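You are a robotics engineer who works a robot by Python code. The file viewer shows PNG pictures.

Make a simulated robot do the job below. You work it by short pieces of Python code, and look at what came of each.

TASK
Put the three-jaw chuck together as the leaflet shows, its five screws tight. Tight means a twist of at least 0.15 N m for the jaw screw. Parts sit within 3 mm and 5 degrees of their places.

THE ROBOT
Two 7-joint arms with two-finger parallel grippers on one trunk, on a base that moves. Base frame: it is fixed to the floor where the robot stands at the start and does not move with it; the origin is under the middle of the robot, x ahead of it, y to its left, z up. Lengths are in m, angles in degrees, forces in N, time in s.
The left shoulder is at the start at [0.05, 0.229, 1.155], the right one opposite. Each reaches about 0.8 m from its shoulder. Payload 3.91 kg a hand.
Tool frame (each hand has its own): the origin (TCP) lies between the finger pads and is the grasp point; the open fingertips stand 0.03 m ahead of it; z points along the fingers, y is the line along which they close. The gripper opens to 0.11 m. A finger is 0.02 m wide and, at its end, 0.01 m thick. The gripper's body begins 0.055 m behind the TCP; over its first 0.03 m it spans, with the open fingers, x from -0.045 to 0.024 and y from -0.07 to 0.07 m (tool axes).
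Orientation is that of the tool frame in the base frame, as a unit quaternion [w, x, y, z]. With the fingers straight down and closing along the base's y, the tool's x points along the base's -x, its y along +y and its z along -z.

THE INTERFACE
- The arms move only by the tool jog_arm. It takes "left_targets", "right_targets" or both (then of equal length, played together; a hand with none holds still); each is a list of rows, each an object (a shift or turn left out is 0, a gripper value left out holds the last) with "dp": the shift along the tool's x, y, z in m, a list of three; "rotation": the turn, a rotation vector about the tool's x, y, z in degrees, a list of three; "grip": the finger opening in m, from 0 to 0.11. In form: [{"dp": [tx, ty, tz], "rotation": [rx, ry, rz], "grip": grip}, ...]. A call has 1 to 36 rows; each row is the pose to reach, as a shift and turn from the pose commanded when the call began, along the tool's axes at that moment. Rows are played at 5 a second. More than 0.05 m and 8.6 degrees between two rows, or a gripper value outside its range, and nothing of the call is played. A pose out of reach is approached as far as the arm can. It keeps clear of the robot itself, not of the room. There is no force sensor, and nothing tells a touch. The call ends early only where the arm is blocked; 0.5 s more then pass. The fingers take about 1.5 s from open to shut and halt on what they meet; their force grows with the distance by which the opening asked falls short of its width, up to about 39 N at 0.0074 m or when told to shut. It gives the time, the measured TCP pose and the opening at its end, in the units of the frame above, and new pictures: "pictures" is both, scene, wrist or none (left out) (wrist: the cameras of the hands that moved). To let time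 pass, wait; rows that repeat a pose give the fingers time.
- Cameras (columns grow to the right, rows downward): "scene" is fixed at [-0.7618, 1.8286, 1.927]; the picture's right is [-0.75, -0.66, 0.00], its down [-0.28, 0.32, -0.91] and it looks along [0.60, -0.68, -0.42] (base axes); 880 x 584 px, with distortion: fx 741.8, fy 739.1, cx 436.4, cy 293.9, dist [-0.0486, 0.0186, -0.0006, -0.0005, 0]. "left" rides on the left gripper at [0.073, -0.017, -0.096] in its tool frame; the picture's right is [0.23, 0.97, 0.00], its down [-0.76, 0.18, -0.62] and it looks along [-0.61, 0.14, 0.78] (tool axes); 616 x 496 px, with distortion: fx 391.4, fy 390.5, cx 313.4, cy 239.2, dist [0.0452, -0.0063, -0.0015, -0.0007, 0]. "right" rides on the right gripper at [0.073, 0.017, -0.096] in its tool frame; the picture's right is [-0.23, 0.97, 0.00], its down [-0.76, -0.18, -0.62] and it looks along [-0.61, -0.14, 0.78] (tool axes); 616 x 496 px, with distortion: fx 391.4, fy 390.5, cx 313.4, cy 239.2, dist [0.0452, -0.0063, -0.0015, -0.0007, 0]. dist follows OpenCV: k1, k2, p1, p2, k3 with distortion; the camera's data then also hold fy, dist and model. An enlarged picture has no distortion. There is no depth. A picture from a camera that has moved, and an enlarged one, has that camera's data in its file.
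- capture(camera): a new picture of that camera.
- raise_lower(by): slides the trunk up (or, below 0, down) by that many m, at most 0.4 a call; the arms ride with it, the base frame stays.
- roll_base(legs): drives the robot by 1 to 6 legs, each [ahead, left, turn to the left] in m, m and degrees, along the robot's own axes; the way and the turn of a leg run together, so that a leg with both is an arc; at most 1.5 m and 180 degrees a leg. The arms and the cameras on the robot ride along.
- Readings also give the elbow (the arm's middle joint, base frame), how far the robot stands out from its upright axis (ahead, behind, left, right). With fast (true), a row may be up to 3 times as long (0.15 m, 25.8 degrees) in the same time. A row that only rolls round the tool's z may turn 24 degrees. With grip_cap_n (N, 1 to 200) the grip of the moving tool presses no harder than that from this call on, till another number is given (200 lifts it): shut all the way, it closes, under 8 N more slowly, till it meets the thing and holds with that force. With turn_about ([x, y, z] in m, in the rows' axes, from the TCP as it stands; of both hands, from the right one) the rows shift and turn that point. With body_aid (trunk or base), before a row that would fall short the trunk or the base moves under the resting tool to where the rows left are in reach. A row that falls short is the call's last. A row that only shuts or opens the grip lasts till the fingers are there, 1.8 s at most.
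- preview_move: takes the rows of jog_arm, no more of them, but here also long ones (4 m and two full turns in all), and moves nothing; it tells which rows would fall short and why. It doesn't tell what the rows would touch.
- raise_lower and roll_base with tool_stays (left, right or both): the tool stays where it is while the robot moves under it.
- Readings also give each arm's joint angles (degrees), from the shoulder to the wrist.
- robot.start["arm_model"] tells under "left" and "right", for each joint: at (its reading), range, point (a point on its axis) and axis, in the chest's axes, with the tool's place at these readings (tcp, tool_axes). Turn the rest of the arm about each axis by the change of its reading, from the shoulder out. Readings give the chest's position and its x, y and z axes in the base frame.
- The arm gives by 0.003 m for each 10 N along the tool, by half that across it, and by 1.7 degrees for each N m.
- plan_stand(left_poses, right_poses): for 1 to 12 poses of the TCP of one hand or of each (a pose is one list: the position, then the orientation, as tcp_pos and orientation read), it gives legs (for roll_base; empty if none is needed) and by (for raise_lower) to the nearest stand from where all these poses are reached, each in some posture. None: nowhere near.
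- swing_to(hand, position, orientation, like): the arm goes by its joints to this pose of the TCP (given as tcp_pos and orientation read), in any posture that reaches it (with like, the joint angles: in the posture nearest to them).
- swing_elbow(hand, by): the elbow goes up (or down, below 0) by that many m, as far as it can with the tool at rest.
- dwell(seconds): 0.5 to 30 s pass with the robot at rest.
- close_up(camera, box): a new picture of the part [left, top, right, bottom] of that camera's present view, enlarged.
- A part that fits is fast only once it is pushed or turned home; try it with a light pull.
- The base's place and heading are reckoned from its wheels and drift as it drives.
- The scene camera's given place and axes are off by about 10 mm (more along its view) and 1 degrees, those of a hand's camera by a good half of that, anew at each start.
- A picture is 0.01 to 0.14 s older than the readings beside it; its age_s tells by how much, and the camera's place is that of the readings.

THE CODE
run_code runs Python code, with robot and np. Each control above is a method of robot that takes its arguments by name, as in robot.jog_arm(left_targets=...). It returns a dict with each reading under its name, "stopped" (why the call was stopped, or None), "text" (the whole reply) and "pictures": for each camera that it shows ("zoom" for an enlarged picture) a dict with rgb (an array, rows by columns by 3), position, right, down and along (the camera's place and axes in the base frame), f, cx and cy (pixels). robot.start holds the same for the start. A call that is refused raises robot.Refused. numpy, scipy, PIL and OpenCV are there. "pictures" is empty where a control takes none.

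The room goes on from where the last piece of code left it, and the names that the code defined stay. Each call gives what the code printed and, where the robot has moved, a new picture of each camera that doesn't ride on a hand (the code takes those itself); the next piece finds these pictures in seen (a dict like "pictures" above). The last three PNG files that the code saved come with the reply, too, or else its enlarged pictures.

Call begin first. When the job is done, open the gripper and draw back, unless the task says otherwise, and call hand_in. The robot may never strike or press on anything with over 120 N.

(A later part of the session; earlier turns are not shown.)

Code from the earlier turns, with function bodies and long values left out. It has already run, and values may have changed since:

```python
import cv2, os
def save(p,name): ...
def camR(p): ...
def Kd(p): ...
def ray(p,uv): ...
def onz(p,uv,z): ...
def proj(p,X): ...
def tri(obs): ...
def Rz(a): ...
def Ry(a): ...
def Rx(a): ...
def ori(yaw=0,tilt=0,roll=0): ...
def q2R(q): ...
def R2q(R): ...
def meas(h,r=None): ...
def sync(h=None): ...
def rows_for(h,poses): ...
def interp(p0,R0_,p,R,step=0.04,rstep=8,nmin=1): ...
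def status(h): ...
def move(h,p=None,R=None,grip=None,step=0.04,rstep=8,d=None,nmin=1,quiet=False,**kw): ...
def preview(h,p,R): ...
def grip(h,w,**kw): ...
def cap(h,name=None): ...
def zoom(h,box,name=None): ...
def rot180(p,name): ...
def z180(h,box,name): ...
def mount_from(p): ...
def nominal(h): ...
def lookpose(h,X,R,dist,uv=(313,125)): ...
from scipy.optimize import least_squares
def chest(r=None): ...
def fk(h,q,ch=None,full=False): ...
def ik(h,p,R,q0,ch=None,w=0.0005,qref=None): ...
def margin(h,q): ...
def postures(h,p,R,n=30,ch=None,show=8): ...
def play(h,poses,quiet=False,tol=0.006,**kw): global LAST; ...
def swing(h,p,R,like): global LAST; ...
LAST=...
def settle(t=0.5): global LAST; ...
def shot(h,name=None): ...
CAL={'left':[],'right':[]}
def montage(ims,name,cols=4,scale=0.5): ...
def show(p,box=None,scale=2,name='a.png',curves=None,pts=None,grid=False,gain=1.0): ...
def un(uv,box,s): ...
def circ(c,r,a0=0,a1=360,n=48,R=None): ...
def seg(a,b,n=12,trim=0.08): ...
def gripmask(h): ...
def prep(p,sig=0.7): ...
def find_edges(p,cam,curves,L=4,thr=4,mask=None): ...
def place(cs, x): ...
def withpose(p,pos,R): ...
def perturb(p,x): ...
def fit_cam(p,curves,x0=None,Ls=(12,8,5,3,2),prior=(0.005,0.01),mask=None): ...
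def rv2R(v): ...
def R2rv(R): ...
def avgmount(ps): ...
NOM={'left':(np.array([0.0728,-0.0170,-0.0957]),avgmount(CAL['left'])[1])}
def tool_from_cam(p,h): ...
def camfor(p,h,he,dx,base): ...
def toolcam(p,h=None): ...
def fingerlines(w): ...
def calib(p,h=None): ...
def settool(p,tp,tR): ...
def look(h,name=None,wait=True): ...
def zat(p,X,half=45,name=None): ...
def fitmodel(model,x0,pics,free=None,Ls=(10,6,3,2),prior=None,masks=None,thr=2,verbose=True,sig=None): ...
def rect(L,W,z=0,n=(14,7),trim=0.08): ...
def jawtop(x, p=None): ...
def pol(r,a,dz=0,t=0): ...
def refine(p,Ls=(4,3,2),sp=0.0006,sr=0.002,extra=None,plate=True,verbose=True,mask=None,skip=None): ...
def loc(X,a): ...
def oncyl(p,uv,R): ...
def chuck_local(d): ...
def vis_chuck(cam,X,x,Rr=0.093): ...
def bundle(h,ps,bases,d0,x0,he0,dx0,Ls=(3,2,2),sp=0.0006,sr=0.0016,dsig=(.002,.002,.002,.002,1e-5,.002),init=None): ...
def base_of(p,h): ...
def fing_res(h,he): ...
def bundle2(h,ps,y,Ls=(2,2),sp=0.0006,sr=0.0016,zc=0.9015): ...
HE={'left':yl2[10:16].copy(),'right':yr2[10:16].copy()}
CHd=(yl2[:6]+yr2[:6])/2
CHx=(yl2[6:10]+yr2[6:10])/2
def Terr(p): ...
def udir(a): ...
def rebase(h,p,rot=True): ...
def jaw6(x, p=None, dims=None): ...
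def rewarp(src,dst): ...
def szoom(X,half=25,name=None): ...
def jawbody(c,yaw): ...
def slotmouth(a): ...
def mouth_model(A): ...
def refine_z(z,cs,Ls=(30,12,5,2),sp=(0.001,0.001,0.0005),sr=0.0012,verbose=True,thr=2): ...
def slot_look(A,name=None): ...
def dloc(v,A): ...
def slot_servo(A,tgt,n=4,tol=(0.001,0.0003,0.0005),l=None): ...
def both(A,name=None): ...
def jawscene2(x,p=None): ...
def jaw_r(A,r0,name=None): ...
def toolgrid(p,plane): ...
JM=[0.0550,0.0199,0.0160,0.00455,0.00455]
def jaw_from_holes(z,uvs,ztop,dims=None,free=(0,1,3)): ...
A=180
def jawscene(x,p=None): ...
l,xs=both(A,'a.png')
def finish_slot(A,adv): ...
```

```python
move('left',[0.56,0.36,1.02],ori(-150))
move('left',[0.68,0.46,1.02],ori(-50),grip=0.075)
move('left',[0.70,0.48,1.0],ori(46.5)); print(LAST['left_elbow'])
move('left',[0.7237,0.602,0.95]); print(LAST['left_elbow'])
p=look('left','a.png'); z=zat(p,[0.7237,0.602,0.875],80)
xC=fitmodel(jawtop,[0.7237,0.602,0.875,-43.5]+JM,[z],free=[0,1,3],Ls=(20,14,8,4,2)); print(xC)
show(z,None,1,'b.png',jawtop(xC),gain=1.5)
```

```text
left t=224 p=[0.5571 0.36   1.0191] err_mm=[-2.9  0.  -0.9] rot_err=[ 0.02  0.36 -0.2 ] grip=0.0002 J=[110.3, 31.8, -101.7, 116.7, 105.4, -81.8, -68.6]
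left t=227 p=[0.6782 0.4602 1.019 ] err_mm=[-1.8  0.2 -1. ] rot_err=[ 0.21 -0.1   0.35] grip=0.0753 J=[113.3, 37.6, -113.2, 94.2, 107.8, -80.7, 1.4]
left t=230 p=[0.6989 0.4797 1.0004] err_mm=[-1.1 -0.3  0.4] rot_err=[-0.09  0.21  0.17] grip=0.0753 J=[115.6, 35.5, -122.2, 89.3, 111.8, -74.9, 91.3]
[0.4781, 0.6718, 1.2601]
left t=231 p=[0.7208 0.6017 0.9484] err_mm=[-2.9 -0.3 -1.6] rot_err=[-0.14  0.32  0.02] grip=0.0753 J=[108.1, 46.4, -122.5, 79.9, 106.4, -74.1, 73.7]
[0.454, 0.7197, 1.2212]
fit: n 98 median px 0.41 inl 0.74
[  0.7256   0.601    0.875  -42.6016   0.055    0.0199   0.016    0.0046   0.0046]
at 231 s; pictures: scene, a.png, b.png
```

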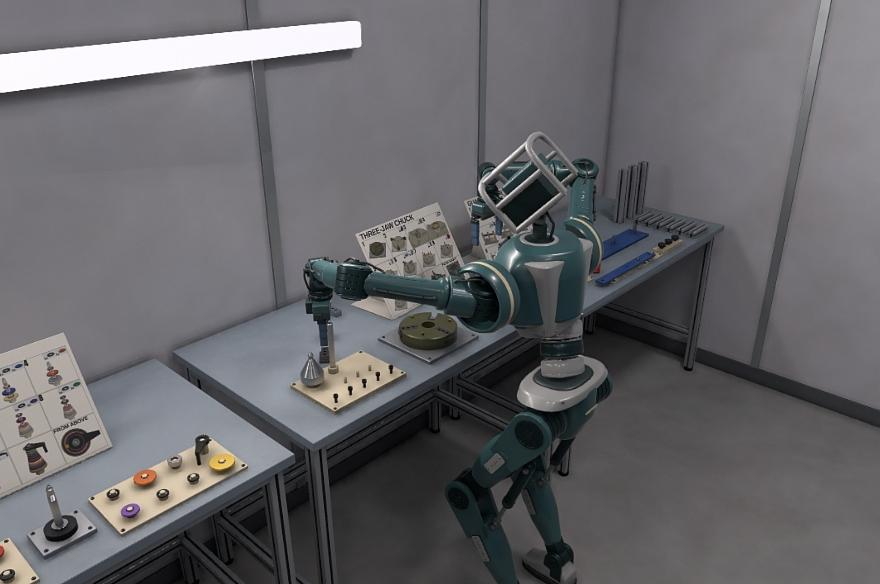

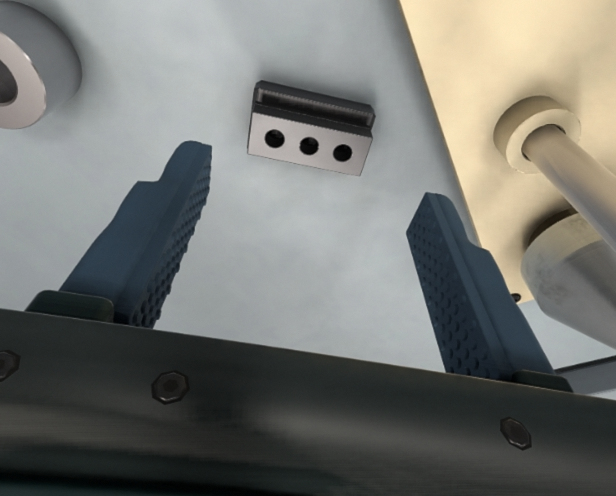

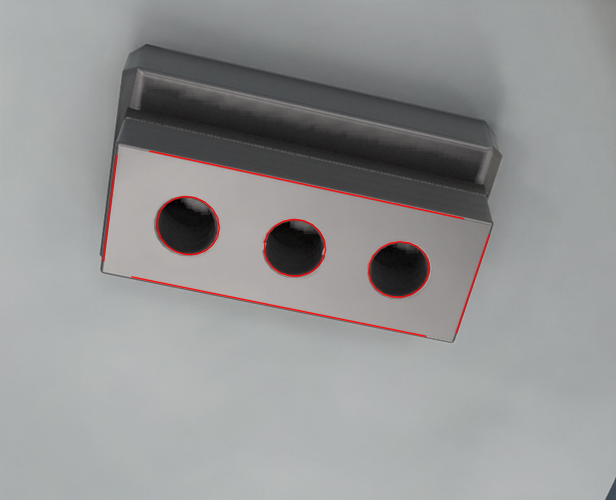

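```python
rebase('left',p)
move('left',[xC[0],xC[1],0.886],ori(xC[3]+90),step=0.015)
grip('left',0.0)
move('left',d=[0,0,0.03],step=0.015,quiet=True)
move('left',[0.725,0.47,0.916],quiet=True)
move('left',[0.725,0.47,0.8855],step=0.008)
grip('left',0.075)
move('left',d=[0,0,0.07],quiet=True)
yw=xC[3]
move('left',np.array([0.725,0.47,0.945])+0.0175*udir(yw),ori(yw),grip=0.045)
p=look('left'); z=zat(p,[0.725,0.47,0.875],85)
xC2=fitmodel(jawtop,[0.725,0.47,0.875,yw]+JM,[z],free=[0,1,3],Ls=(20,14,8,4,2)); xC2=fitmodel(jawtop,xC2,[z],free=[0,1,2,3],Ls=(3,2)); print(xC2)
show(z,None,1,'b.png',jawtop(xC2),gain=1.5)
```

```text
left t=233 p=[0.7263 0.6037 0.8859] err_mm=[ 0.7  2.7 -0.1] rot_err=[ 0.26 -0.01  0.14] grip=0.0753 J=[101.9, 44.2, -124.8, 76.9, 105.1, -66.8, 74.1]
left t=234 p=[0.7263 0.6037 0.8859] err_mm=[ 0.7  2.7 -0.1] rot_err=[ 0.26 -0.01  0.14] grip=0.0575 J=[101.9, 44.3, -124.8, 76.9, 105.1, -66.8, 74.1]
left t=238 p=[0.726  0.4724 0.8856] err_mm=[1.  2.4 0.1] rot_err=[ 0.15 -0.06  0.14] grip=0.0575 J=[100.0, 30.2, -122.1, 79.6, 104.4, -65.7, 91.0]
left t=238 p=[0.7261 0.4724 0.8857] err_mm=[1.1 2.4 0.2] rot_err=[ 0.15 -0.06  0.14] grip=0.0753 J=[100.0, 30.2, -122.1, 79.5, 104.4, -65.7, 91.0]
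left t=242 p=[0.739  0.4606 0.9446] err_mm=[ 1.1  2.4 -0.4] rot_err=[ 0.    0.   -0.32] grip=0.0457 J=[101.0, 30.3, -112.4, 77.2, 103.4, -76.0, 0.1]
fit: n 102 median px 0.39 inl 0.85
fit: n 102 median px 0.4 inl 0.91
[  0.7236   0.472    0.8748 -42.4445   0.055    0.0199   0.016    0.0046   0.0046]
at 242 s; pictures: scene, b.png
```

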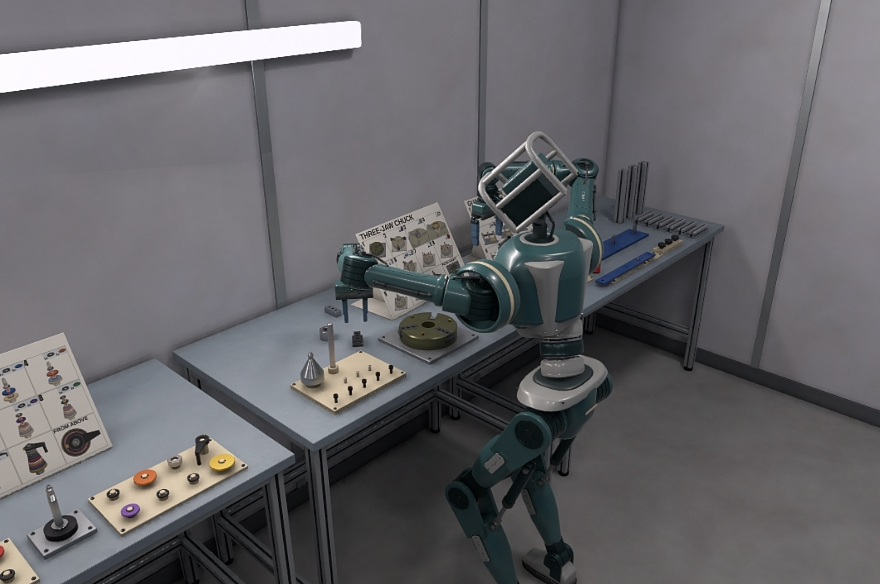

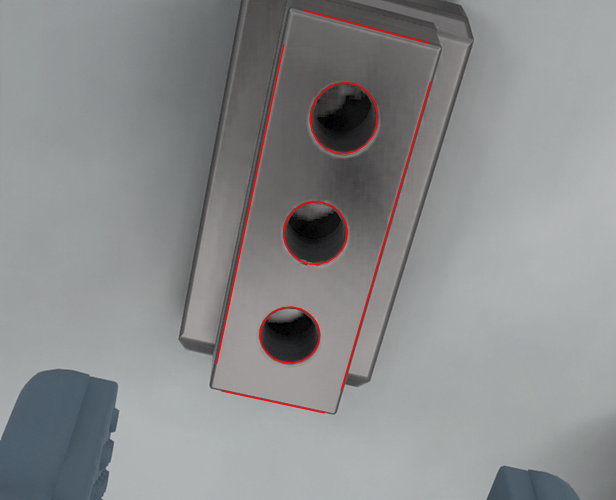

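```python
rebase('left',p)
g=xC2[:3]+0.0175*udir(xC2[3])+[0,0,0.0197]
move('left',g,ori(xC2[3]),step=0.012)
grip('left',0.0)
move('left',d=[0,0,0.08],step=0.02)
p=look('left'); z=zoom('left',[200,30,446,230]); settool(z,*p['T'])
xh3=fitmodel(jaw6,[0.0175,0,0.019,0,0,0],[toolcam(z)],free=[0,1,2],Ls=(14,8,4,2)); print(xh3*1000)
show(toolcam(z),None,1,'b.png',jaw6(xh3),gain=1.5)
move('right',[0.60,-0.07,1.10],ori(0))
A=-60; yaw=A+CHx[3]; XH=xh3[:3]*[1,0,1]+[0,-0.0002,0]
tgt=pol(0.140,A,XH[2]+0.002)
move('left',[0.65,0.38,0.985],ori(yaw)); move('left',tgt+[0,0,0.06])
move('left',tgt,step=0.015)
z,l=slot_look(A,'a.png'); s=szoom(pol(0.1,A,0),20,'c.png')
```

```text
left t=244 p=[0.7372 0.4602 0.8939] err_mm=[ 0.7  0.  -0.6] rot_err=[-0.   -0.    0.14] grip=0.0457 J=[97.6, 29.2, -115.6, 76.4, 102.1, -70.5, 1.1]
left t=245 p=[0.737  0.4601 0.894 ] err_mm=[ 0.5 -0.1 -0.5] rot_err=[-0.   -0.    0.14] grip=0.0205 J=[97.6, 29.2, -115.6, 76.4, 102.1, -70.5, 1.1]
left t=246 p=[0.7372 0.4608 0.9757] err_mm=[0.7 0.6 1.2] rot_err=[-0.04 -0.11  0.14] grip=0.0203 J=[104.5, 30.9, -111.7, 78.4, 105.3, -78.9, 1.0]
fit: n 88 median px 0.76 inl 0.64
[17.1267  0.1624 20.3672  0.      0.      0.    ]
right t=247 p=[ 0.5993 -0.0721  1.1006] err_mm=[-0.7 -2.1  0.6] rot_err=[0.11 0.23 0.11] grip=0.1098 J=[139.7, 65.6, -126.0, 105.8, 111.0, -95.2, 35.3]
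left t=248 p=[0.6512 0.3803 0.9862] err_mm=[1.2 0.3 1.2] rot_err=[ 0.2  -0.12  0.15] grip=0.0203 J=[108.6, 28.5, -110.2, 98.3, 104.8, -77.4, 2.8]
left t=250 p=[0.6374 0.1933 0.9819] err_mm=[ 0.5 -0.4 -2. ] rot_err=[ 0.2  -0.12  0.24] grip=0.0203 J=[103.4, -2.8, -104.6, 75.7, 106.9, -79.3, 12.9]
left t=251 p=[0.6383 0.1913 0.9248] err_mm=[ 1.4 -2.4  0.9] rot_err=[ 0.35 -0.08  0.24] grip=0.0203 J=[98.5, -3.6, -108.9, 75.4, 103.5, -74.0, 13.3]
refine_z [ 0.69 -0.71 -0.29 -0.1  -0.12 -0.32] n 33 med 0.33
refine_z [-0.   -0.04 -0.12  0.02 -0.07 -0.35] n 53 med 0.15
jaw centre [125.52   0.73   2.09] lead [97.52  0.61  2.16]
at 252 s; pictures: scene, b.png, a.png, c.png
```

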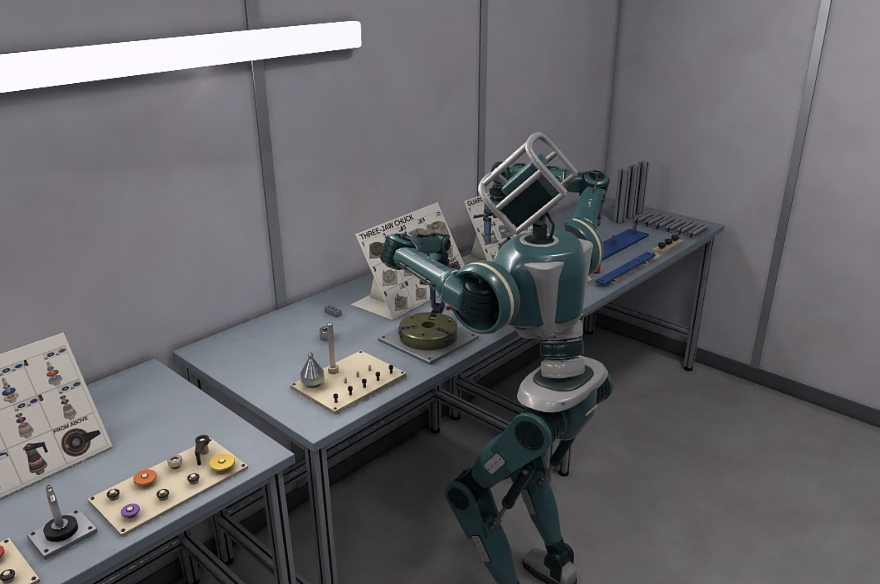

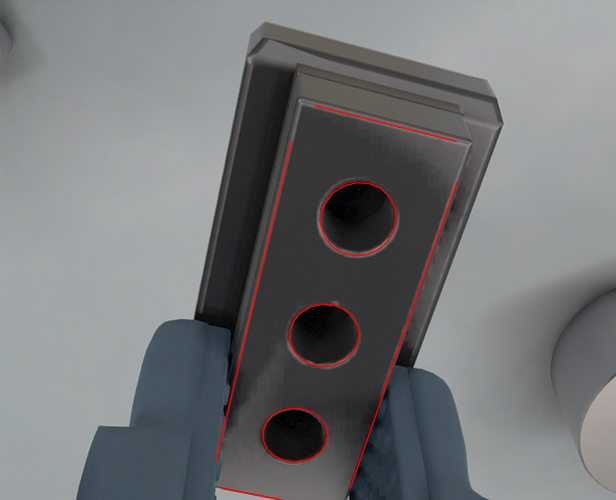

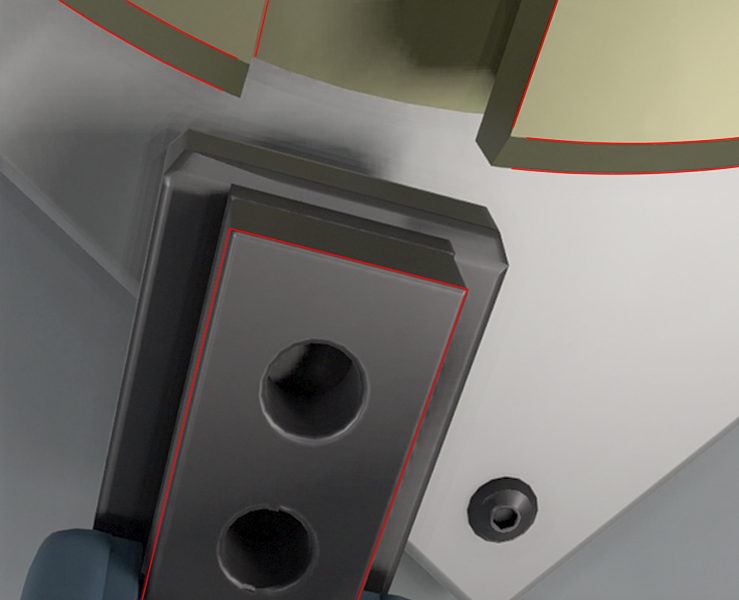

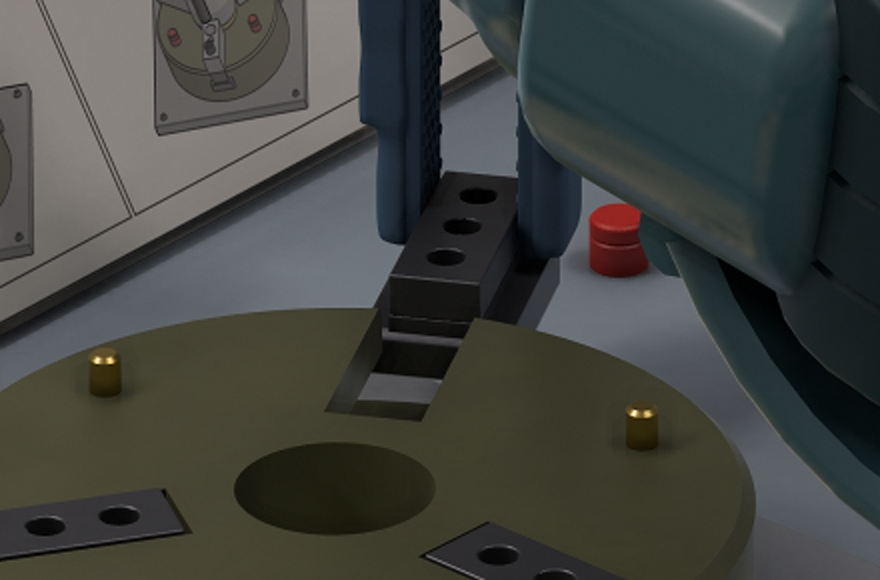

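```python
XH=np.array([0.0178,-0.0002,0.0187])
def jawscene3(x,p=None):
    c=pol(x[0],x[3],x[2],x[1]); yw=x[3]+CHx[3]
    return place([circ([k*0.016,0,0],.0045,n=24) for k in (-1,0,1)]+[seg([-.0278,-.01,0],[-.0278,.01,0],12)],np.r_[c,yw])
def both3(A,name=None):
    z,l=slot_look(A); c=loc(z['T'][0]+z['T'][1]@XH,A)
    s=szoom(pol(0.10,A,0),16); xs=fitmodel(jawscene3,[c[0]+0.0002,c[1],c[2],A],[s],free=[1,2],Ls=(10,6,3,2),verbose=False); print('scene',xs[:3]*1000)
    if name: montage([show(z,None,1,None,mouth_model(A),gain=1.6),show(s,(150,40,766,540),1,None,jawscene3(xs),gain=1.8)],name,2,1)
    return l,xs
l,xs=both3(A)
move('left',d=dloc([0.0925-l[0],-l[1],0.0016-xs[2]],A),R=ori(yaw-0.24),quiet=True)
l,xs=both3(A,'a.png')
```

```text
refine_z [ 0.72 -0.7  -0.32 -0.11 -0.11 -0.29] n 33 med 0.29
refine_z [ 0.01 -0.04 -0.15 -0.   -0.07 -0.3 ] n 55 med 0.18
jaw centre [124.86   0.75   3.7 ] lead [96.86  0.63  3.77]
scene [125.0625   1.2546   2.3176]
refine_z [ 1.57 -1.6  -0.71 -0.29 -0.15 -0.16] n 48 med 0.53
refine_z [ 0.09 -0.06 -0.34 -0.12 -0.05 -0.04] n 76 med 0.17
jaw centre [120.46   0.23   1.44] lead [92.46  0.35  1.53]
scene [120.6586   0.4917   0.7869]
at 253 s; pictures: scene, a.png
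```

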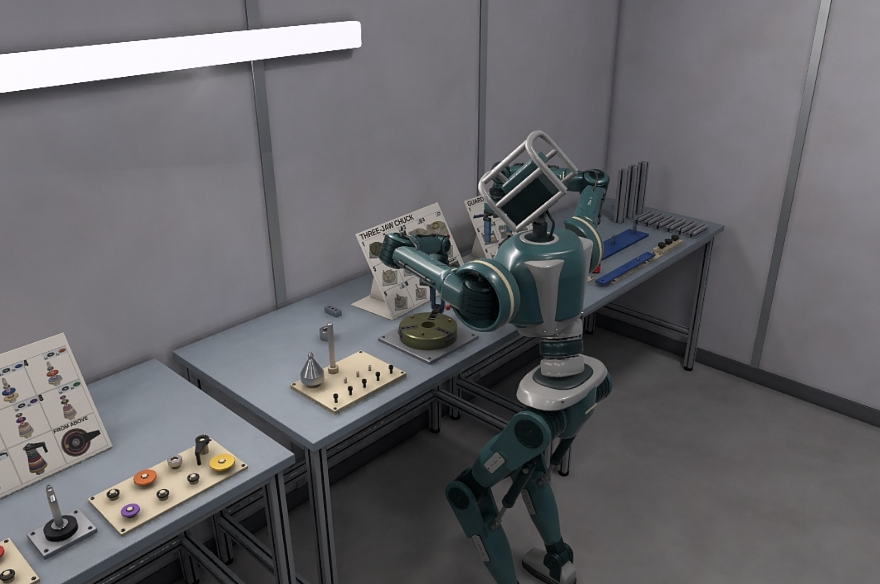

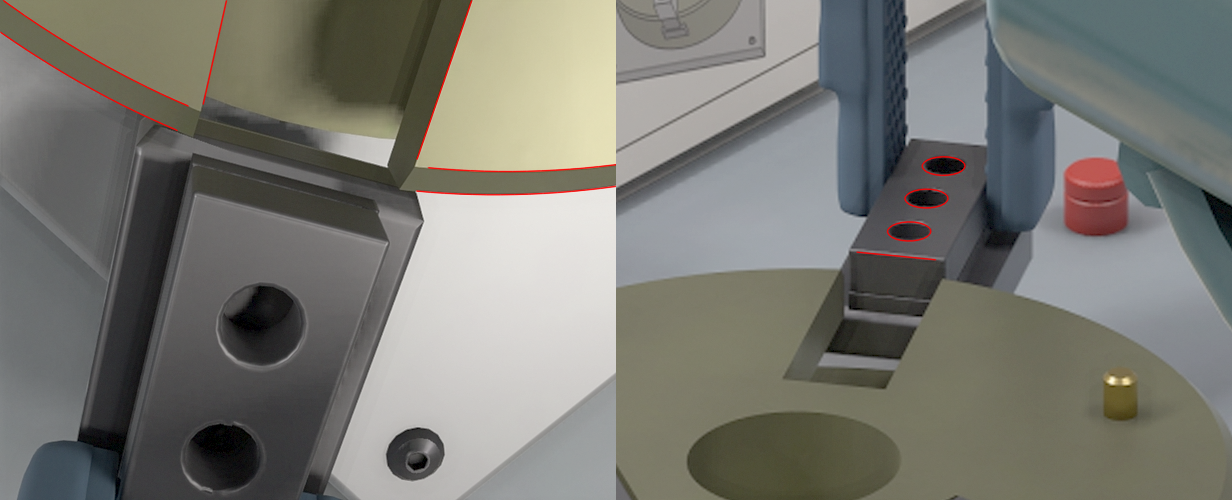

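```python
move('left',d=dloc([0,-0.0003,0.0007],A),quiet=True)
move('left',d=dloc([-0.007,0,0],A),step=0.002)
l,xs=both3(A,'a.png')
```

```text
left t=255 p=[0.6304 0.2034 0.9232] err_mm=[-0.4  0.  -0.6] rot_err=[ 0.2  -0.12  0.07] grip=0.0203 J=[98.6, -1.6, -109.6, 79.1, 102.5, -72.6, 14.4]
refine_z [ 2.07 -1.89 -0.98 -0.37 -0.23 -0.26] n 64 med 0.52
refine_z [ 0.13 -0.09 -0.43 -0.12 -0.1  -0.14] n 94 med 0.22
jaw centre [113.49  -0.53   1.51] lead [85.49 -0.42  1.56]
scene [113.6873  -0.2767   0.9977]
at 256 s; pictures: scene, a.png
```

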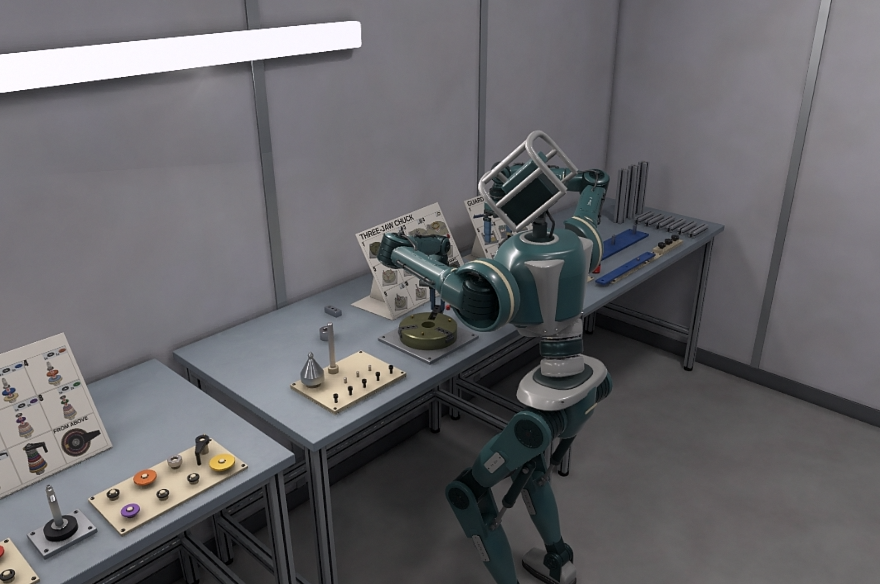

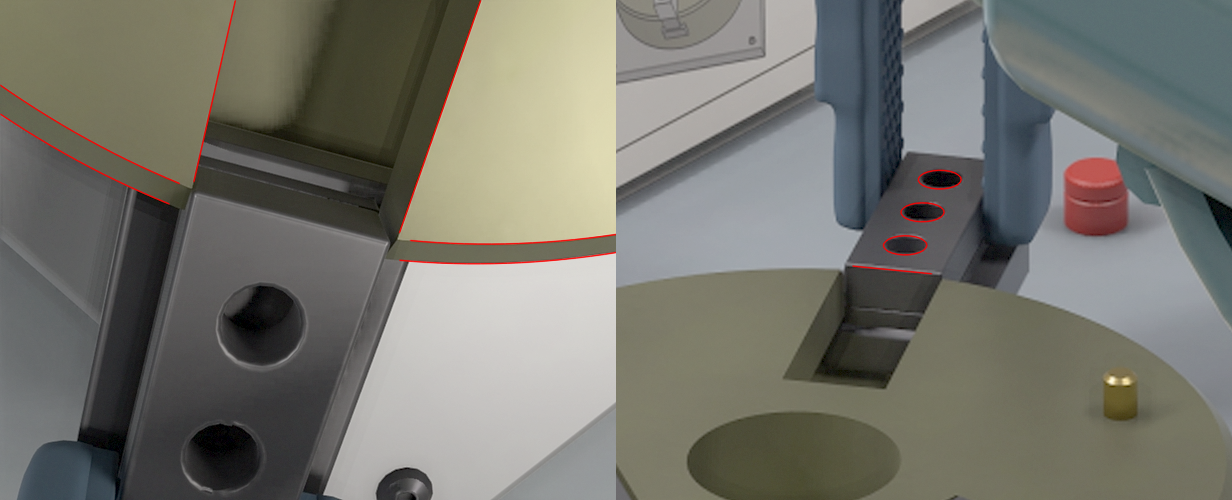

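```python
finish_slot(A,0.029)
R=ori(-40,-10); move('left',lookpose('left',CHx[:3],R,0.25,(313,140)),R,grip=0.11); settle(1)
p=look('left'); refine(p); z=zat(p,CHx[:3],140,'b.png')
def jawat(x,p=None):
    c=pol(x[0],x[3],x[2],x[1]); return jawtop(list(c)+[x[3]+CHx[3]+x[4]]+JM)[4:]
MJ={}
for A in (60,180,-60):
    MJ[A]=fitmodel(jawat,[0.0632,0,0.0006,A,0],[z],free=[0,1,4],Ls=(4,2)); print(A,MJ[A][:3]*1000,MJ[A][4])
print('centre hole floor?')
```

```text
left t=258 p=[0.618  0.2302 0.9237] err_mm=[0.5 1.1 0.3] rot_err=[ 0.2  -0.12  0.07] grip=0.0203 J=[99.6, 3.6, -110.0, 87.1, 101.0, -71.6, 17.2]
tool [99.6471 -0.3158 21.8106]
tool [130.2129  -0.4275  13.273 ]
left t=264 p=[0.6212 0.2243 0.9149] err_mm=[ 0.6 -0.4  1.4] rot_err=[ 0.2  -0.12  0.07] grip=0.0001 J=[98.2, 2.5, -110.6, 85.2, 100.2, -71.0, 16.7]
cmd 0.102 tool [103.    1.2  12.2] [ 0.27 -0.11  0.06]
cmd 0.0995 tool [102.7   0.4  12.5] [-0.2  -0.32 -0.09]
left t=269 p=[0.5676 0.315  1.0371] err_mm=[ 3.1  1.4 -0.6] rot_err=[0.18 0.07 0.07] grip=0.0839 J=[114.9, 17.1, -106.1, 101.8, 118.4, -85.6, 37.6]
refine [-0.48 -0.18  0.97 -1.61 -0.2  -0.44] n 207 med 0.14
fit: n 60 median px 0.2 inl 1.0
60 [63.7736 -0.3119  0.6   ] -0.24329686907176107
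fit: n 49 median px 0.37 inl 0.9
180 [63.556 -0.352  0.6  ] -0.22172391457697127
fit: n 60 median px 0.39 inl 0.9
-60 [63.4818  0.0433  0.6   ] -0.3707753804408567
centre hole floor?
at 271 s; pictures: scene, a.png, b.png
```

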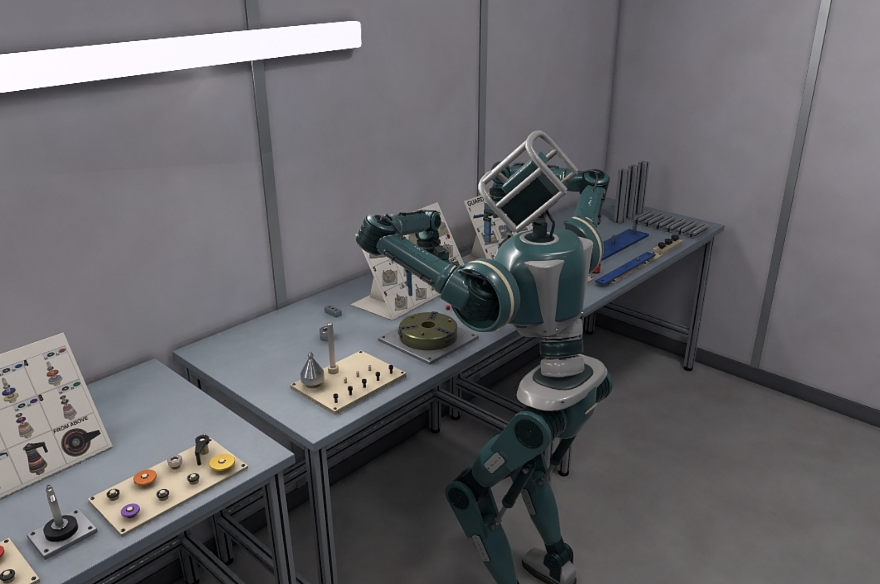

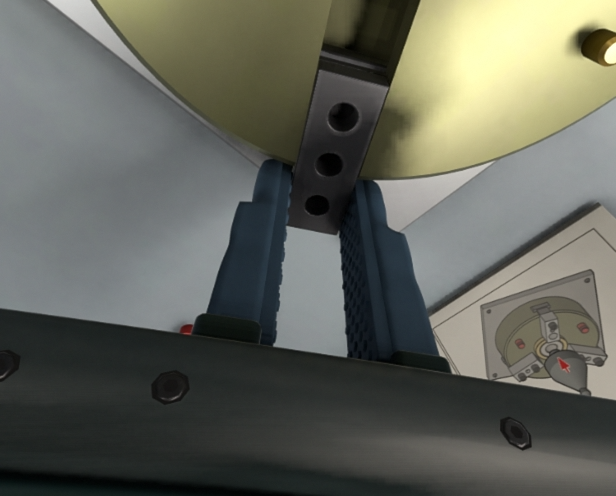

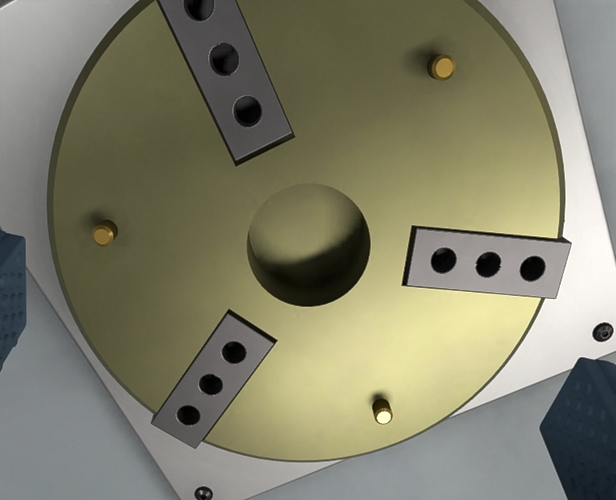

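```python
zc=zat(p,CHx[:3]-[0,0,0.01],42); show(zc,None,1,'c.png',[circ(CHx[:3]-[0,0,d],0.0213) for d in (0,0.02,0.03)],gain=2.2)
move('left',[0.68,0.45,1.0],ori(-30),grip=0.07)
SL=np.array([0.817,0.513,0.881])
move('left',[0.78,0.535,0.97],ori(-60))
p1=look('left'); z1_=zat(p1,SL-[0,0,0.01],60,'a.png')
move('left',[0.812,0.513,0.945],ori(0))
p2=look('left'); z2_=zat(p2,SL-[0,0,0.01],75,'b.png')
```

```text
left t=272 p=[0.6787 0.4513 1.0019] err_mm=[-1.3  1.3  1.9] rot_err=[0.03 0.11 0.2 ] grip=0.0695 J=[109.8, 36.6, -112.0, 94.5, 105.2, -79.4, 23.3]
left t=274 p=[0.779  0.5333 0.9728] err_mm=[-1.  -1.7  2.8] rot_err=[ 0.27  0.24 -0.16] grip=0.0695 J=[100.4, 32.3, -109.9, 63.0, 104.3, -81.7, -32.4]
left t=276 p=[0.8137 0.5133 0.9468] err_mm=[1.7 0.3 1.8] rot_err=[-0.11  0.11  0.11] grip=0.0695 J=[96.3, 22.4, -112.3, 47.4, 108.1, -79.7, 22.0]
at 277 s; pictures: scene, c.png, a.png, b.png
```

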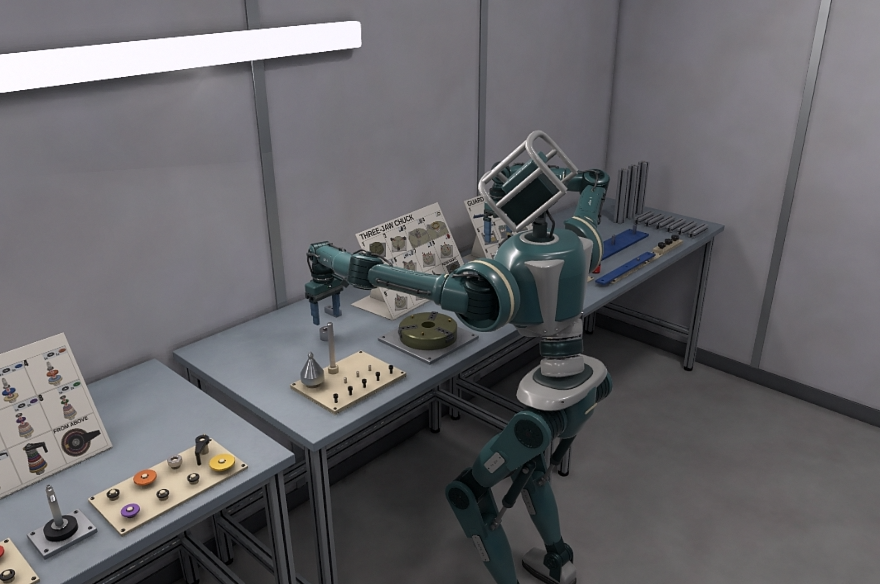

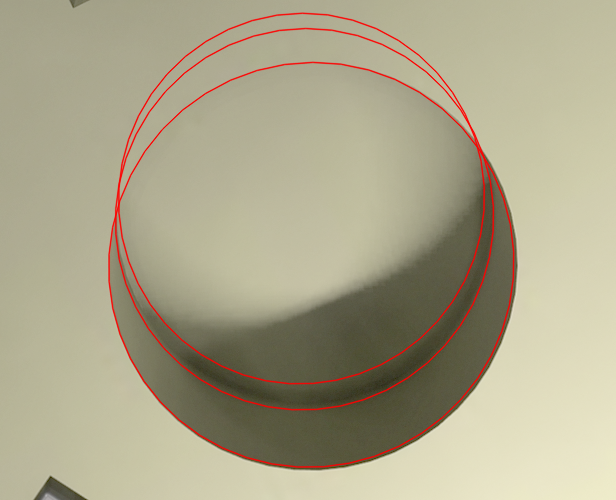

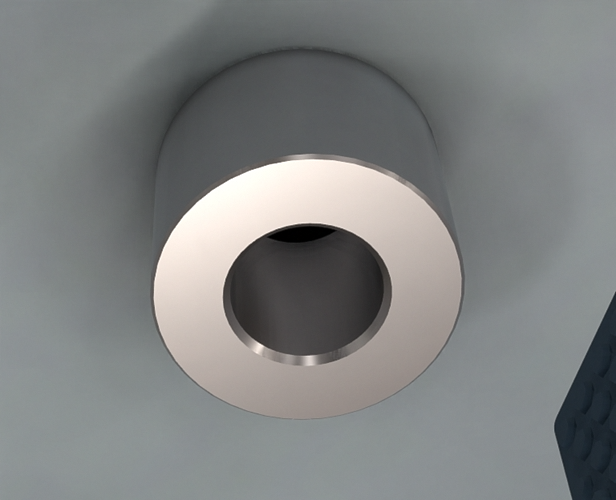

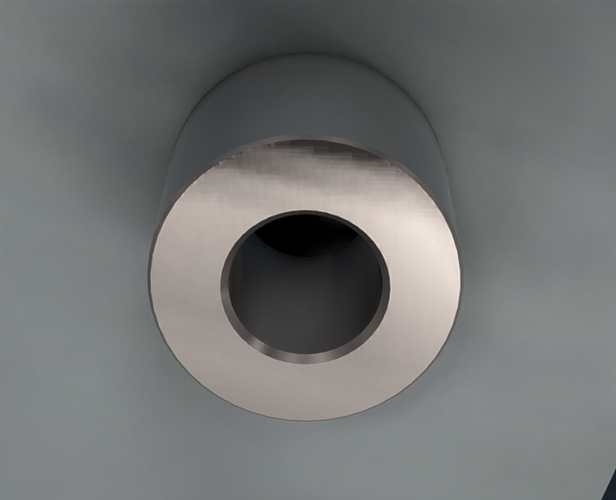

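```python
c,e=tri([(z1_,(308,293)),(z2_,(305,287))]); print(c,e)
def ringm(x,p=None): return [circ(x[:3],x[3],n=60),circ(x[:3],x[4],n=40)]
xs=fitmodel(ringm,list(c)+[0.0205,0.011],[z1_,z2_],Ls=(14,8,4,2)); print(xs)
x2=fitmodel(ringm,xs,[z2_],free=[0,1,3,4],Ls=(4,2)); print(x2)
show(z2_,None,1.2,'a.png',ringm(x2)+[circ(x2[:3]-[0,0,0.031],0.021)],gain=1.6)
```

```text
[0.8166 0.5127 0.8829] [0.0002, 0.0002]
fit: n 169 median px 0.23 inl 0.82
[0.8167 0.5126 0.8839 0.0203 0.0112]
fit: n 100 median px 0.09 inl 0.99
[0.8167 0.5126 0.8839 0.0203 0.0112]
at 277 s; pictures: a.png
```

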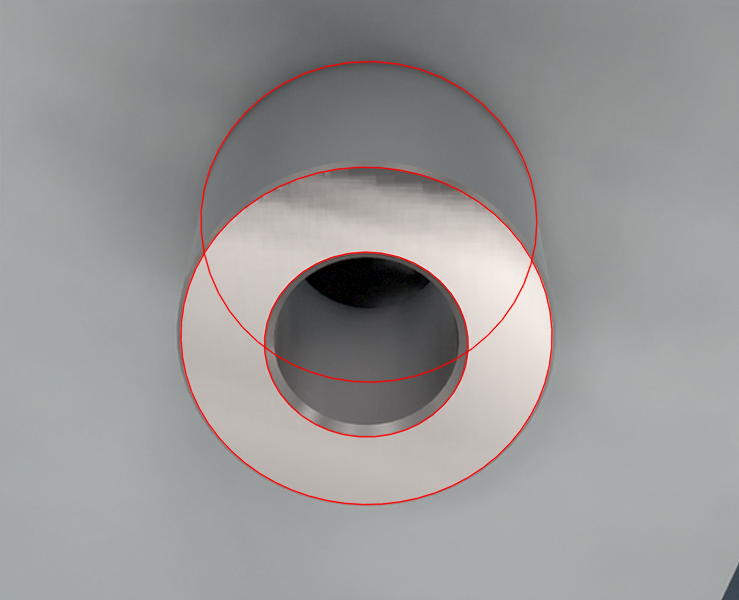

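```python
rebase('left',p2)
g=np.array([x2[0],x2[1],0.8830+0.020])
move('left',g+[0,0,0.02],ori(0),step=0.012,quiet=True)
p=look('left'); z=zat(p,x2[:3],90); x3=fitmodel(ringm,x2,[z],free=[0,1,2],Ls=(14,8,4,2)); print(x3); rebase('left',p)
move('left',[x3[0],x3[1],x3[2]+0.0195],ori(0),step=0.012)
grip('left',0.0)
move('left',d=[0,0,0.08],step=0.02)
p=look('left'); z=zoom('left',[200,90,446,290]); settool(z,*p['T'])
def ringh(x,p=None): 
    R=rv2R([0,x[5],0]); return [circ(x[:3],x[3],-60,60,30,R),circ(x[:3],x[3],130,230,20,R),circ(x[:3],x[4],n=40,R=R)]
xh=fitmodel(ringh,[0,0,0.0195,0.0203,0.0112,0],[toolcam(z)],free=[0,1,2],Ls=(14,8,4,2)); print(xh*1000)
show(toolcam(z),None,1.2,'a.png',ringh(xh)+[circ(xh[:3]+[0,0,0.031],0.0209)],gain=1.5)
```

```text
fit: n 100 median px 0.13 inl 0.99
[0.8159 0.5131 0.8843 0.0203 0.0112]
left t=279 p=[0.8173 0.5114 0.9041] err_mm=[ 1.4 -1.7  0.3] rot_err=[-0.11  0.11 -0.11] grip=0.0695 J=[92.9, 19.8, -116.7, 43.6, 111.2, -74.7, 19.8]
left t=279 p=[0.8172 0.5118 0.9044] err_mm=[ 1.3 -1.3  0.6] rot_err=[ 0.    0.11 -0.11] grip=0.0414 J=[92.9, 19.8, -116.7, 43.6, 111.1, -74.8, 19.8]
left t=281 p=[0.8185 0.5137 0.9831] err_mm=[ 2.6  0.6 -0.7] rot_err=[ 0.    0.11 -0.11] grip=0.0415 J=[99.9, 21.1, -113.2, 45.1, 110.6, -83.1, 20.4]
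fit: n 82 median px 0.13 inl 0.96
[ 0.5797 -0.5805 19.4517 20.3    11.2     0.    ]
at 281 s; pictures: scene, a.png
```

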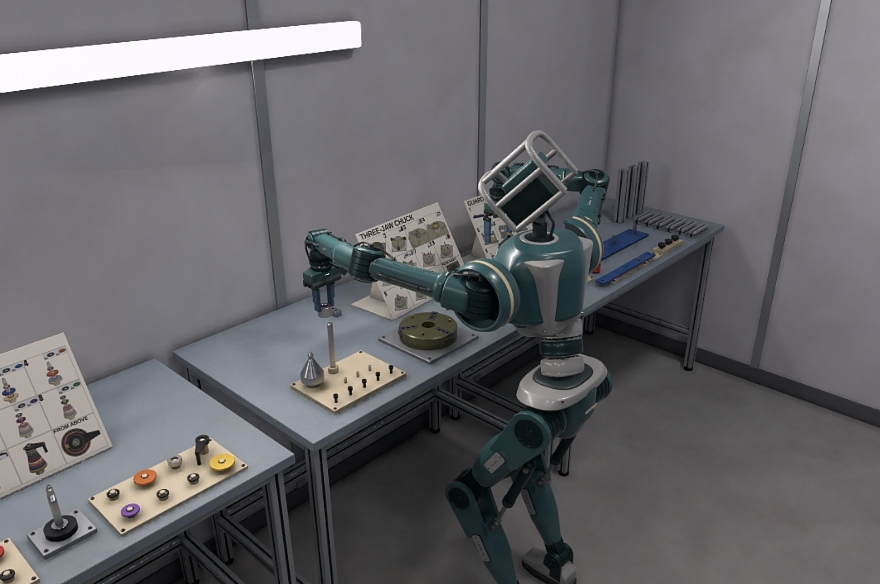

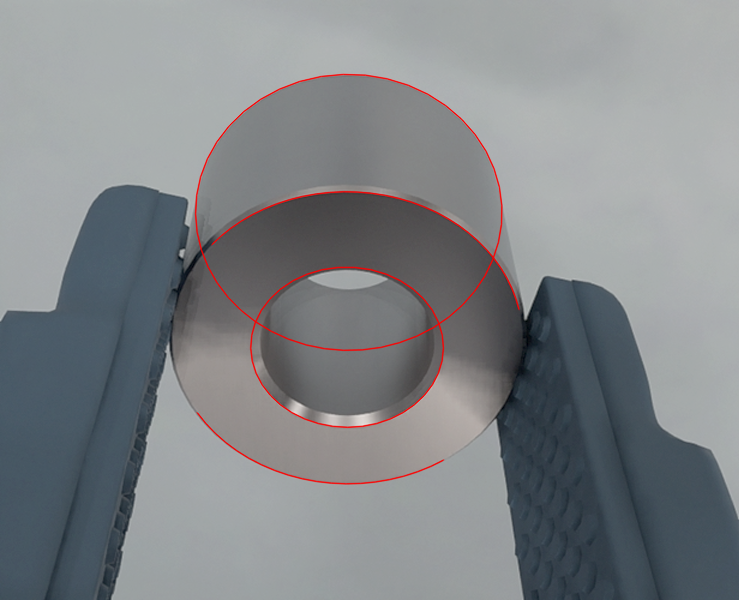

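```python
YAWS=-139.0
PH=xh[:3]+[0,0,0.032]   # bottom centre in the tool frame
R=ori(YAWS)
move('left',[0.70,0.44,1.0],ori(-60))
tgt=CHx[:3]+[0,0,0.004]-R@PH
move('left',tgt+[0,0,0.04],R)
move('left',tgt,step=0.012)
p=look('left','a.png'); z=zoom('left',[200,20,446,220]); settool(z,*p['T'])
show(z,None,1.2,'b.png',[circ(CHx[:3],0.0213)],gain=1.5)
s=szoom(CHx[:3]+[0,0,0.01],16); c=p['T'][0]+p['T'][1]@PH
show(s,None,1,'c.png',[circ(CHx[:3],0.0213),circ(c,0.0209),circ(c+[0,0,0.032],0.0209)],gain=1.6)
```

```text
left t=283 p=[0.7    0.4387 0.9994] err_mm=[ 0.  -1.3 -0.6] rot_err=[-0.11 -0.2  -0.16] grip=0.0415 J=[107.1, 33.2, -109.5, 88.5, 104.6, -80.5, -8.8]
left t=286 p=[0.5718 0.3151 0.9955] err_mm=[ 0.1 -1.7 -1.4] rot_err=[0.11 0.04 0.11] grip=0.0415 J=[105.3, 22.9, -101.7, 109.8, 101.6, -80.2, -54.7]
left t=287 p=[0.5715 0.3166 0.9574] err_mm=[-0.2 -0.2  0.5] rot_err=[0.11 0.04 0.22] grip=0.0415 J=[101.9, 22.4, -105.2, 110.2, 96.9, -76.4, -53.6]
at 287 s; pictures: scene, a.png, b.png, c.png
```

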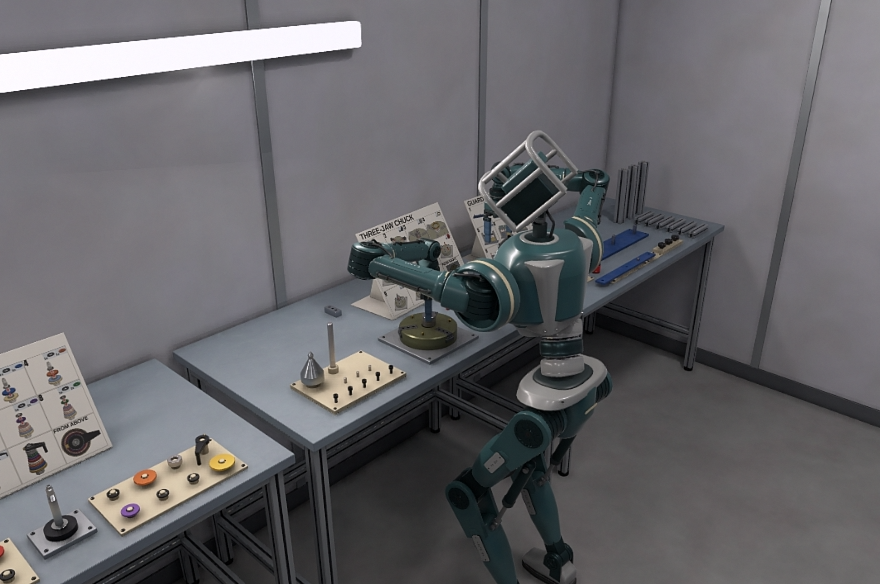

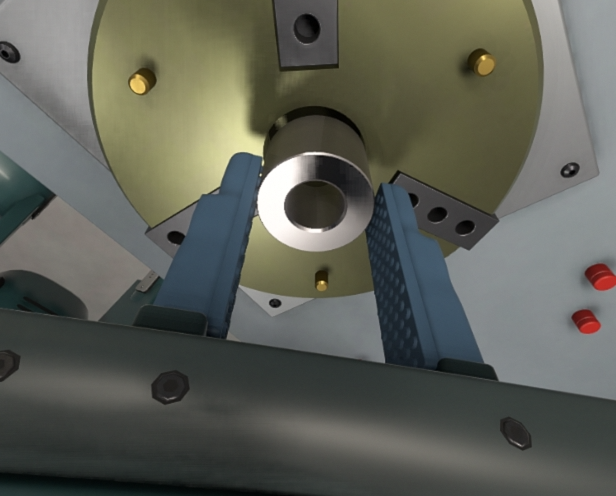

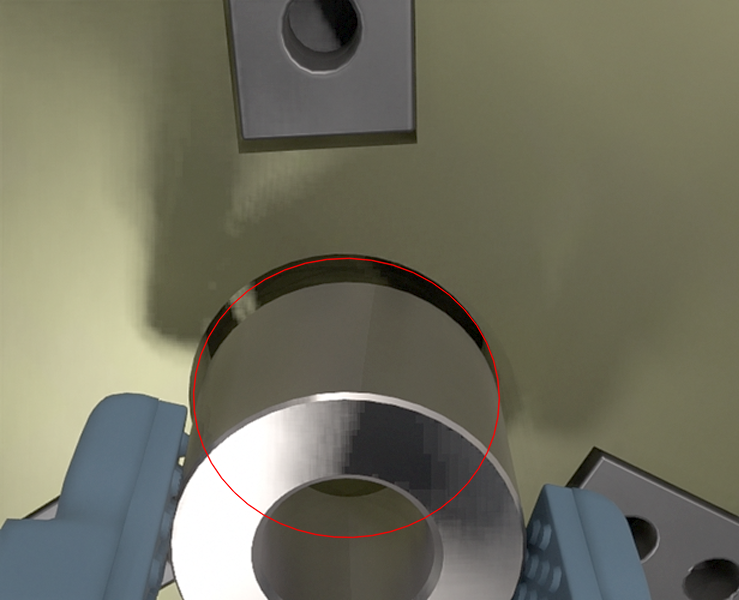

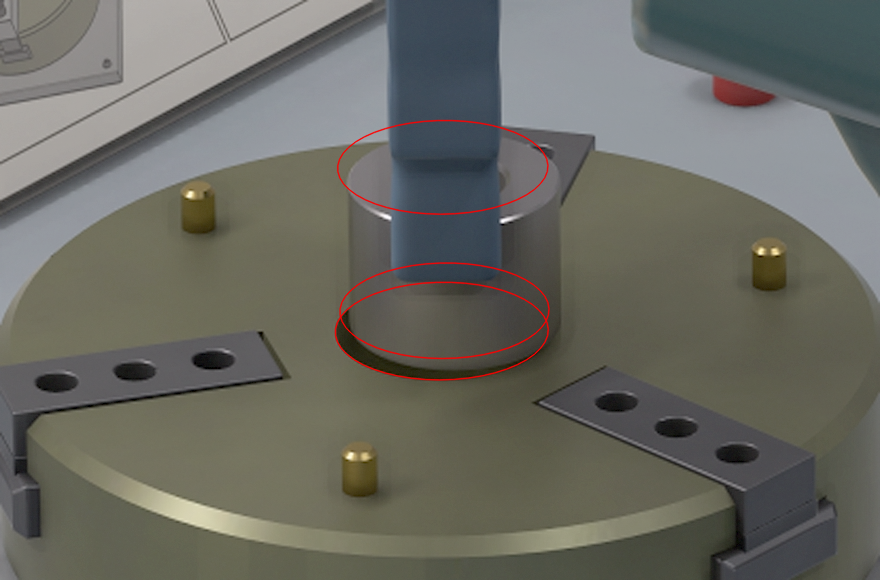

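```python
def sil(cam,c0,c1,r,n=12):
    "the two outline lines of a cylinder from c0 to c1"
    c0=np.array(c0,float);c1=np.array(c1,float); a=(c1-c0)/np.linalg.norm(c1-c0)
    v=cam['position']-c0; v=v-a*(v@a); d=np.linalg.norm(v); v/=d; w=np.cross(a,v); k=r/d
    return [seg(c0+r*(k*v+s*np.sqrt(1-k*k)*w),c1+r*(k*v+s*np.sqrt(1-k*k)*w),n,0) for s in (1,-1)]
def az(cam,c): 
    v=cam['position']-np.array(c); return np.degrees(np.arctan2(v[1],v[0]))
def arc(cam,c,r,half=70,n=24,far=False):
    a=az(cam,c)+(180 if far else 0); return circ(c,r,a-half,a+half,n)
def chuckfeat(rim=True):
    cs=[]
    for A in (60,180,-60):
        cs+=jawat(MJ[A])
    if rim:
        cs+=place(chuck_local(CHd),CHx)[10:16]
    return cs
# the tool's pose from the hole's near edge, the slot's end and the jaw's hole
def slotend(A):
    return [seg(pol(CHd[3],A,0,-0.009),pol(CHd[3],A,0,0.009),12)]
p_=dict(p); 
def fmask(h,w,extra=None,p=None):
    m=np.zeros((496,616),np.uint8); t,Rm=NOM[h]; cam=withpose(CAL[h][0],t+HE[h][:3],Rm@rv2R(HE[h][3:]))
    if p is not None: m=np.zeros(p['rgb'].shape[:2],np.uint8); cam=withpose(p,t+HE[h][:3],Rm@rv2R(HE[h][3:]))
    boxes=[((-.012,.012),(s*(w/2-.001),s*(w/2+.013)),(-.005,.032)) for s in (1,-1)]+[((-.012,.013),(s*(w/2-.001),s*(w/2+.018)),(-.05,.007)) for s in (1,-1)]+[((-.03,.0255),(-.08,.08),(-.06,-.052))]+(extra or [])
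    for b in boxes:
        P=np.array([[x,y,z] for x in b[0] for y in b[1] for z in b[2]]); uv=np.clip(proj(cam,P),-3000,3000).astype(np.int32)
        cv2.fillConvexPoly(m,cv2.convexHull(uv),1)
    if p is None or 'dist' in p:
        cv2.fillPoly(m,[np.array([(0,303),(616,393),(616,496),(0,496)] if h=='left' else [(0,385),(616,293),(616,496),(0,496)],np.int32)],1)
    return m
def refine_multi(pics,model,masks,Ls=(8,4,2),sp=0.0008,sr=0.0015,verbose=True):
    p=pics[0]; h=p['hand']; tp,tR=p['T']; x=np.zeros(6)
    cam=lambda q,x: camfor(q,h,HE[h],x,(tp,tR))[0]
    for L in Ls:
        E=[]
        for q,m in zip(pics,masks):
            cs,ok0=model(cam(q,x)); X=np.vstack(cs); k=q['f']/391.
            U,N,G=find_edges(q,cam(q,x),cs,int(round(L*(1 if k<1.2 else 1.5 if L>2 else 1))),thr=3,mask=m); ok=(G>0)&ok0
            E.append((X[ok],U[ok],N[ok],np.minimum(G[ok]/15,1),max(1,k*0.6)))
        def f(y):
            out=[]
            for q,(X,U,N,w,k) in zip(pics,E):
                if len(X)==0: continue
                e=w*((proj(cam(q,y),X)-U)*N).sum(1)/k; s=max(0.35,L/6); out.append(np.sign(e)*np.sqrt(np.log1p((e/s)**2))*s/0.6)
            return np.concatenate(out+[y[:3]/sp,y[3:]/sr])
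        s=least_squares(f,x,x_scale=1e-3); x=s.x
    if verbose: print('refine',np.round(x*1000,2),'n',[len(e[0]) for e in E],'med',round(float(np.median(np.abs(s.fun[:-6])))*0.6,2))
    for q in pics: settool(q,tp+x[:3],rv2R(x[3:])@tR)
STATE={'hole':True,'master':True,'top':{}}
NIP=[pol(0.0688,a,0.0098) for a in (0,120,240)]
def chuckmodel(cam):
    cs=place(chuck_local(CHd),CHx); ok=vis_chuck(cam,np.vstack(cs),CHx)
    ok[40:130]=False
    if not STATE['hole']: ok[:40]=False
    ex=[]
    for A in (60,180,-60):
        if A not in STATE['top']: ex+=jawat(MJ[A])+slotend(A)
    return cs+ex,np.r_[ok,np.ones(sum(len(c) for c in ex),bool)]
held=[((-.023,.022),(-.022,.022),(.018,.0535))]
p=look('left'); z=zoom('left',[200,20,446,220]); settool(z,*p['T'])
ms=[fmask('left',0.0415,held,q) for q in (p,z)]
refine_multi([p,z],chuckmodel,ms)
im=show(p,None,1.6,None,chuckmodel(p)[0]); mm=cv2.resize(ms[0],im.shape[1::-1]); im[mm>0]=im[mm>0]//2+60; save(im,'a.png')
s=szoom(CHx[:3]+[0,0,0.01],16)
def sleeve(x,cam):
    c=np.array(x[:3])
    if cam.get('hand')=='scene': return sil(cam,c+[0,0,0.003],c+[0,0,0.029],x[3])+[arc(cam,c+[0,0,0.0005],x[3],60)]
    return [arc(cam,c+[0,0,0.0005],x[3],60),circ(c+[0,0,x[4]],x[5],n=50),circ(c+[0,0,x[4]],x[6],n=40)]
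c0=p['T'][0]+p['T'][1]@(PH+[-0.002,0,0.002])
xv=fitmodel(sleeve,list(c0)+[0.0211,0.032,0.0206,0.0114],[s,z],Ls=(10,6,3,2),prior=[.01,.01,.01,.002,.0005,.002,.002]); print(xv, 'rel',(xv[:3]-CHx[:3])*1000,'in hand',p['T'][1].T@(xv[:3]-p['T'][0])*1000)
montage([show(z,None,1,None,sleeve(xv,z)+[circ(CHx[:3],.0213)],gain=1.6),show(s,(150,40,766,540),1,None,sleeve(xv,s),gain=1.8)],'b.png',2,1)
```

```text
refine [ 0.16 -0.7  -0.8  -0.62  0.22  2.16] n [121, 34] med 0.26
fit: n 131 median px 0.19 inl 0.96
[0.5708 0.3147 0.9024 0.0213 0.032  0.0208 0.0114] rel [-0.9283 -2.9427  0.9539] in hand [-1.037  -0.1414 54.086 ]
at 288 s; pictures: scene, a.png, b.png
```

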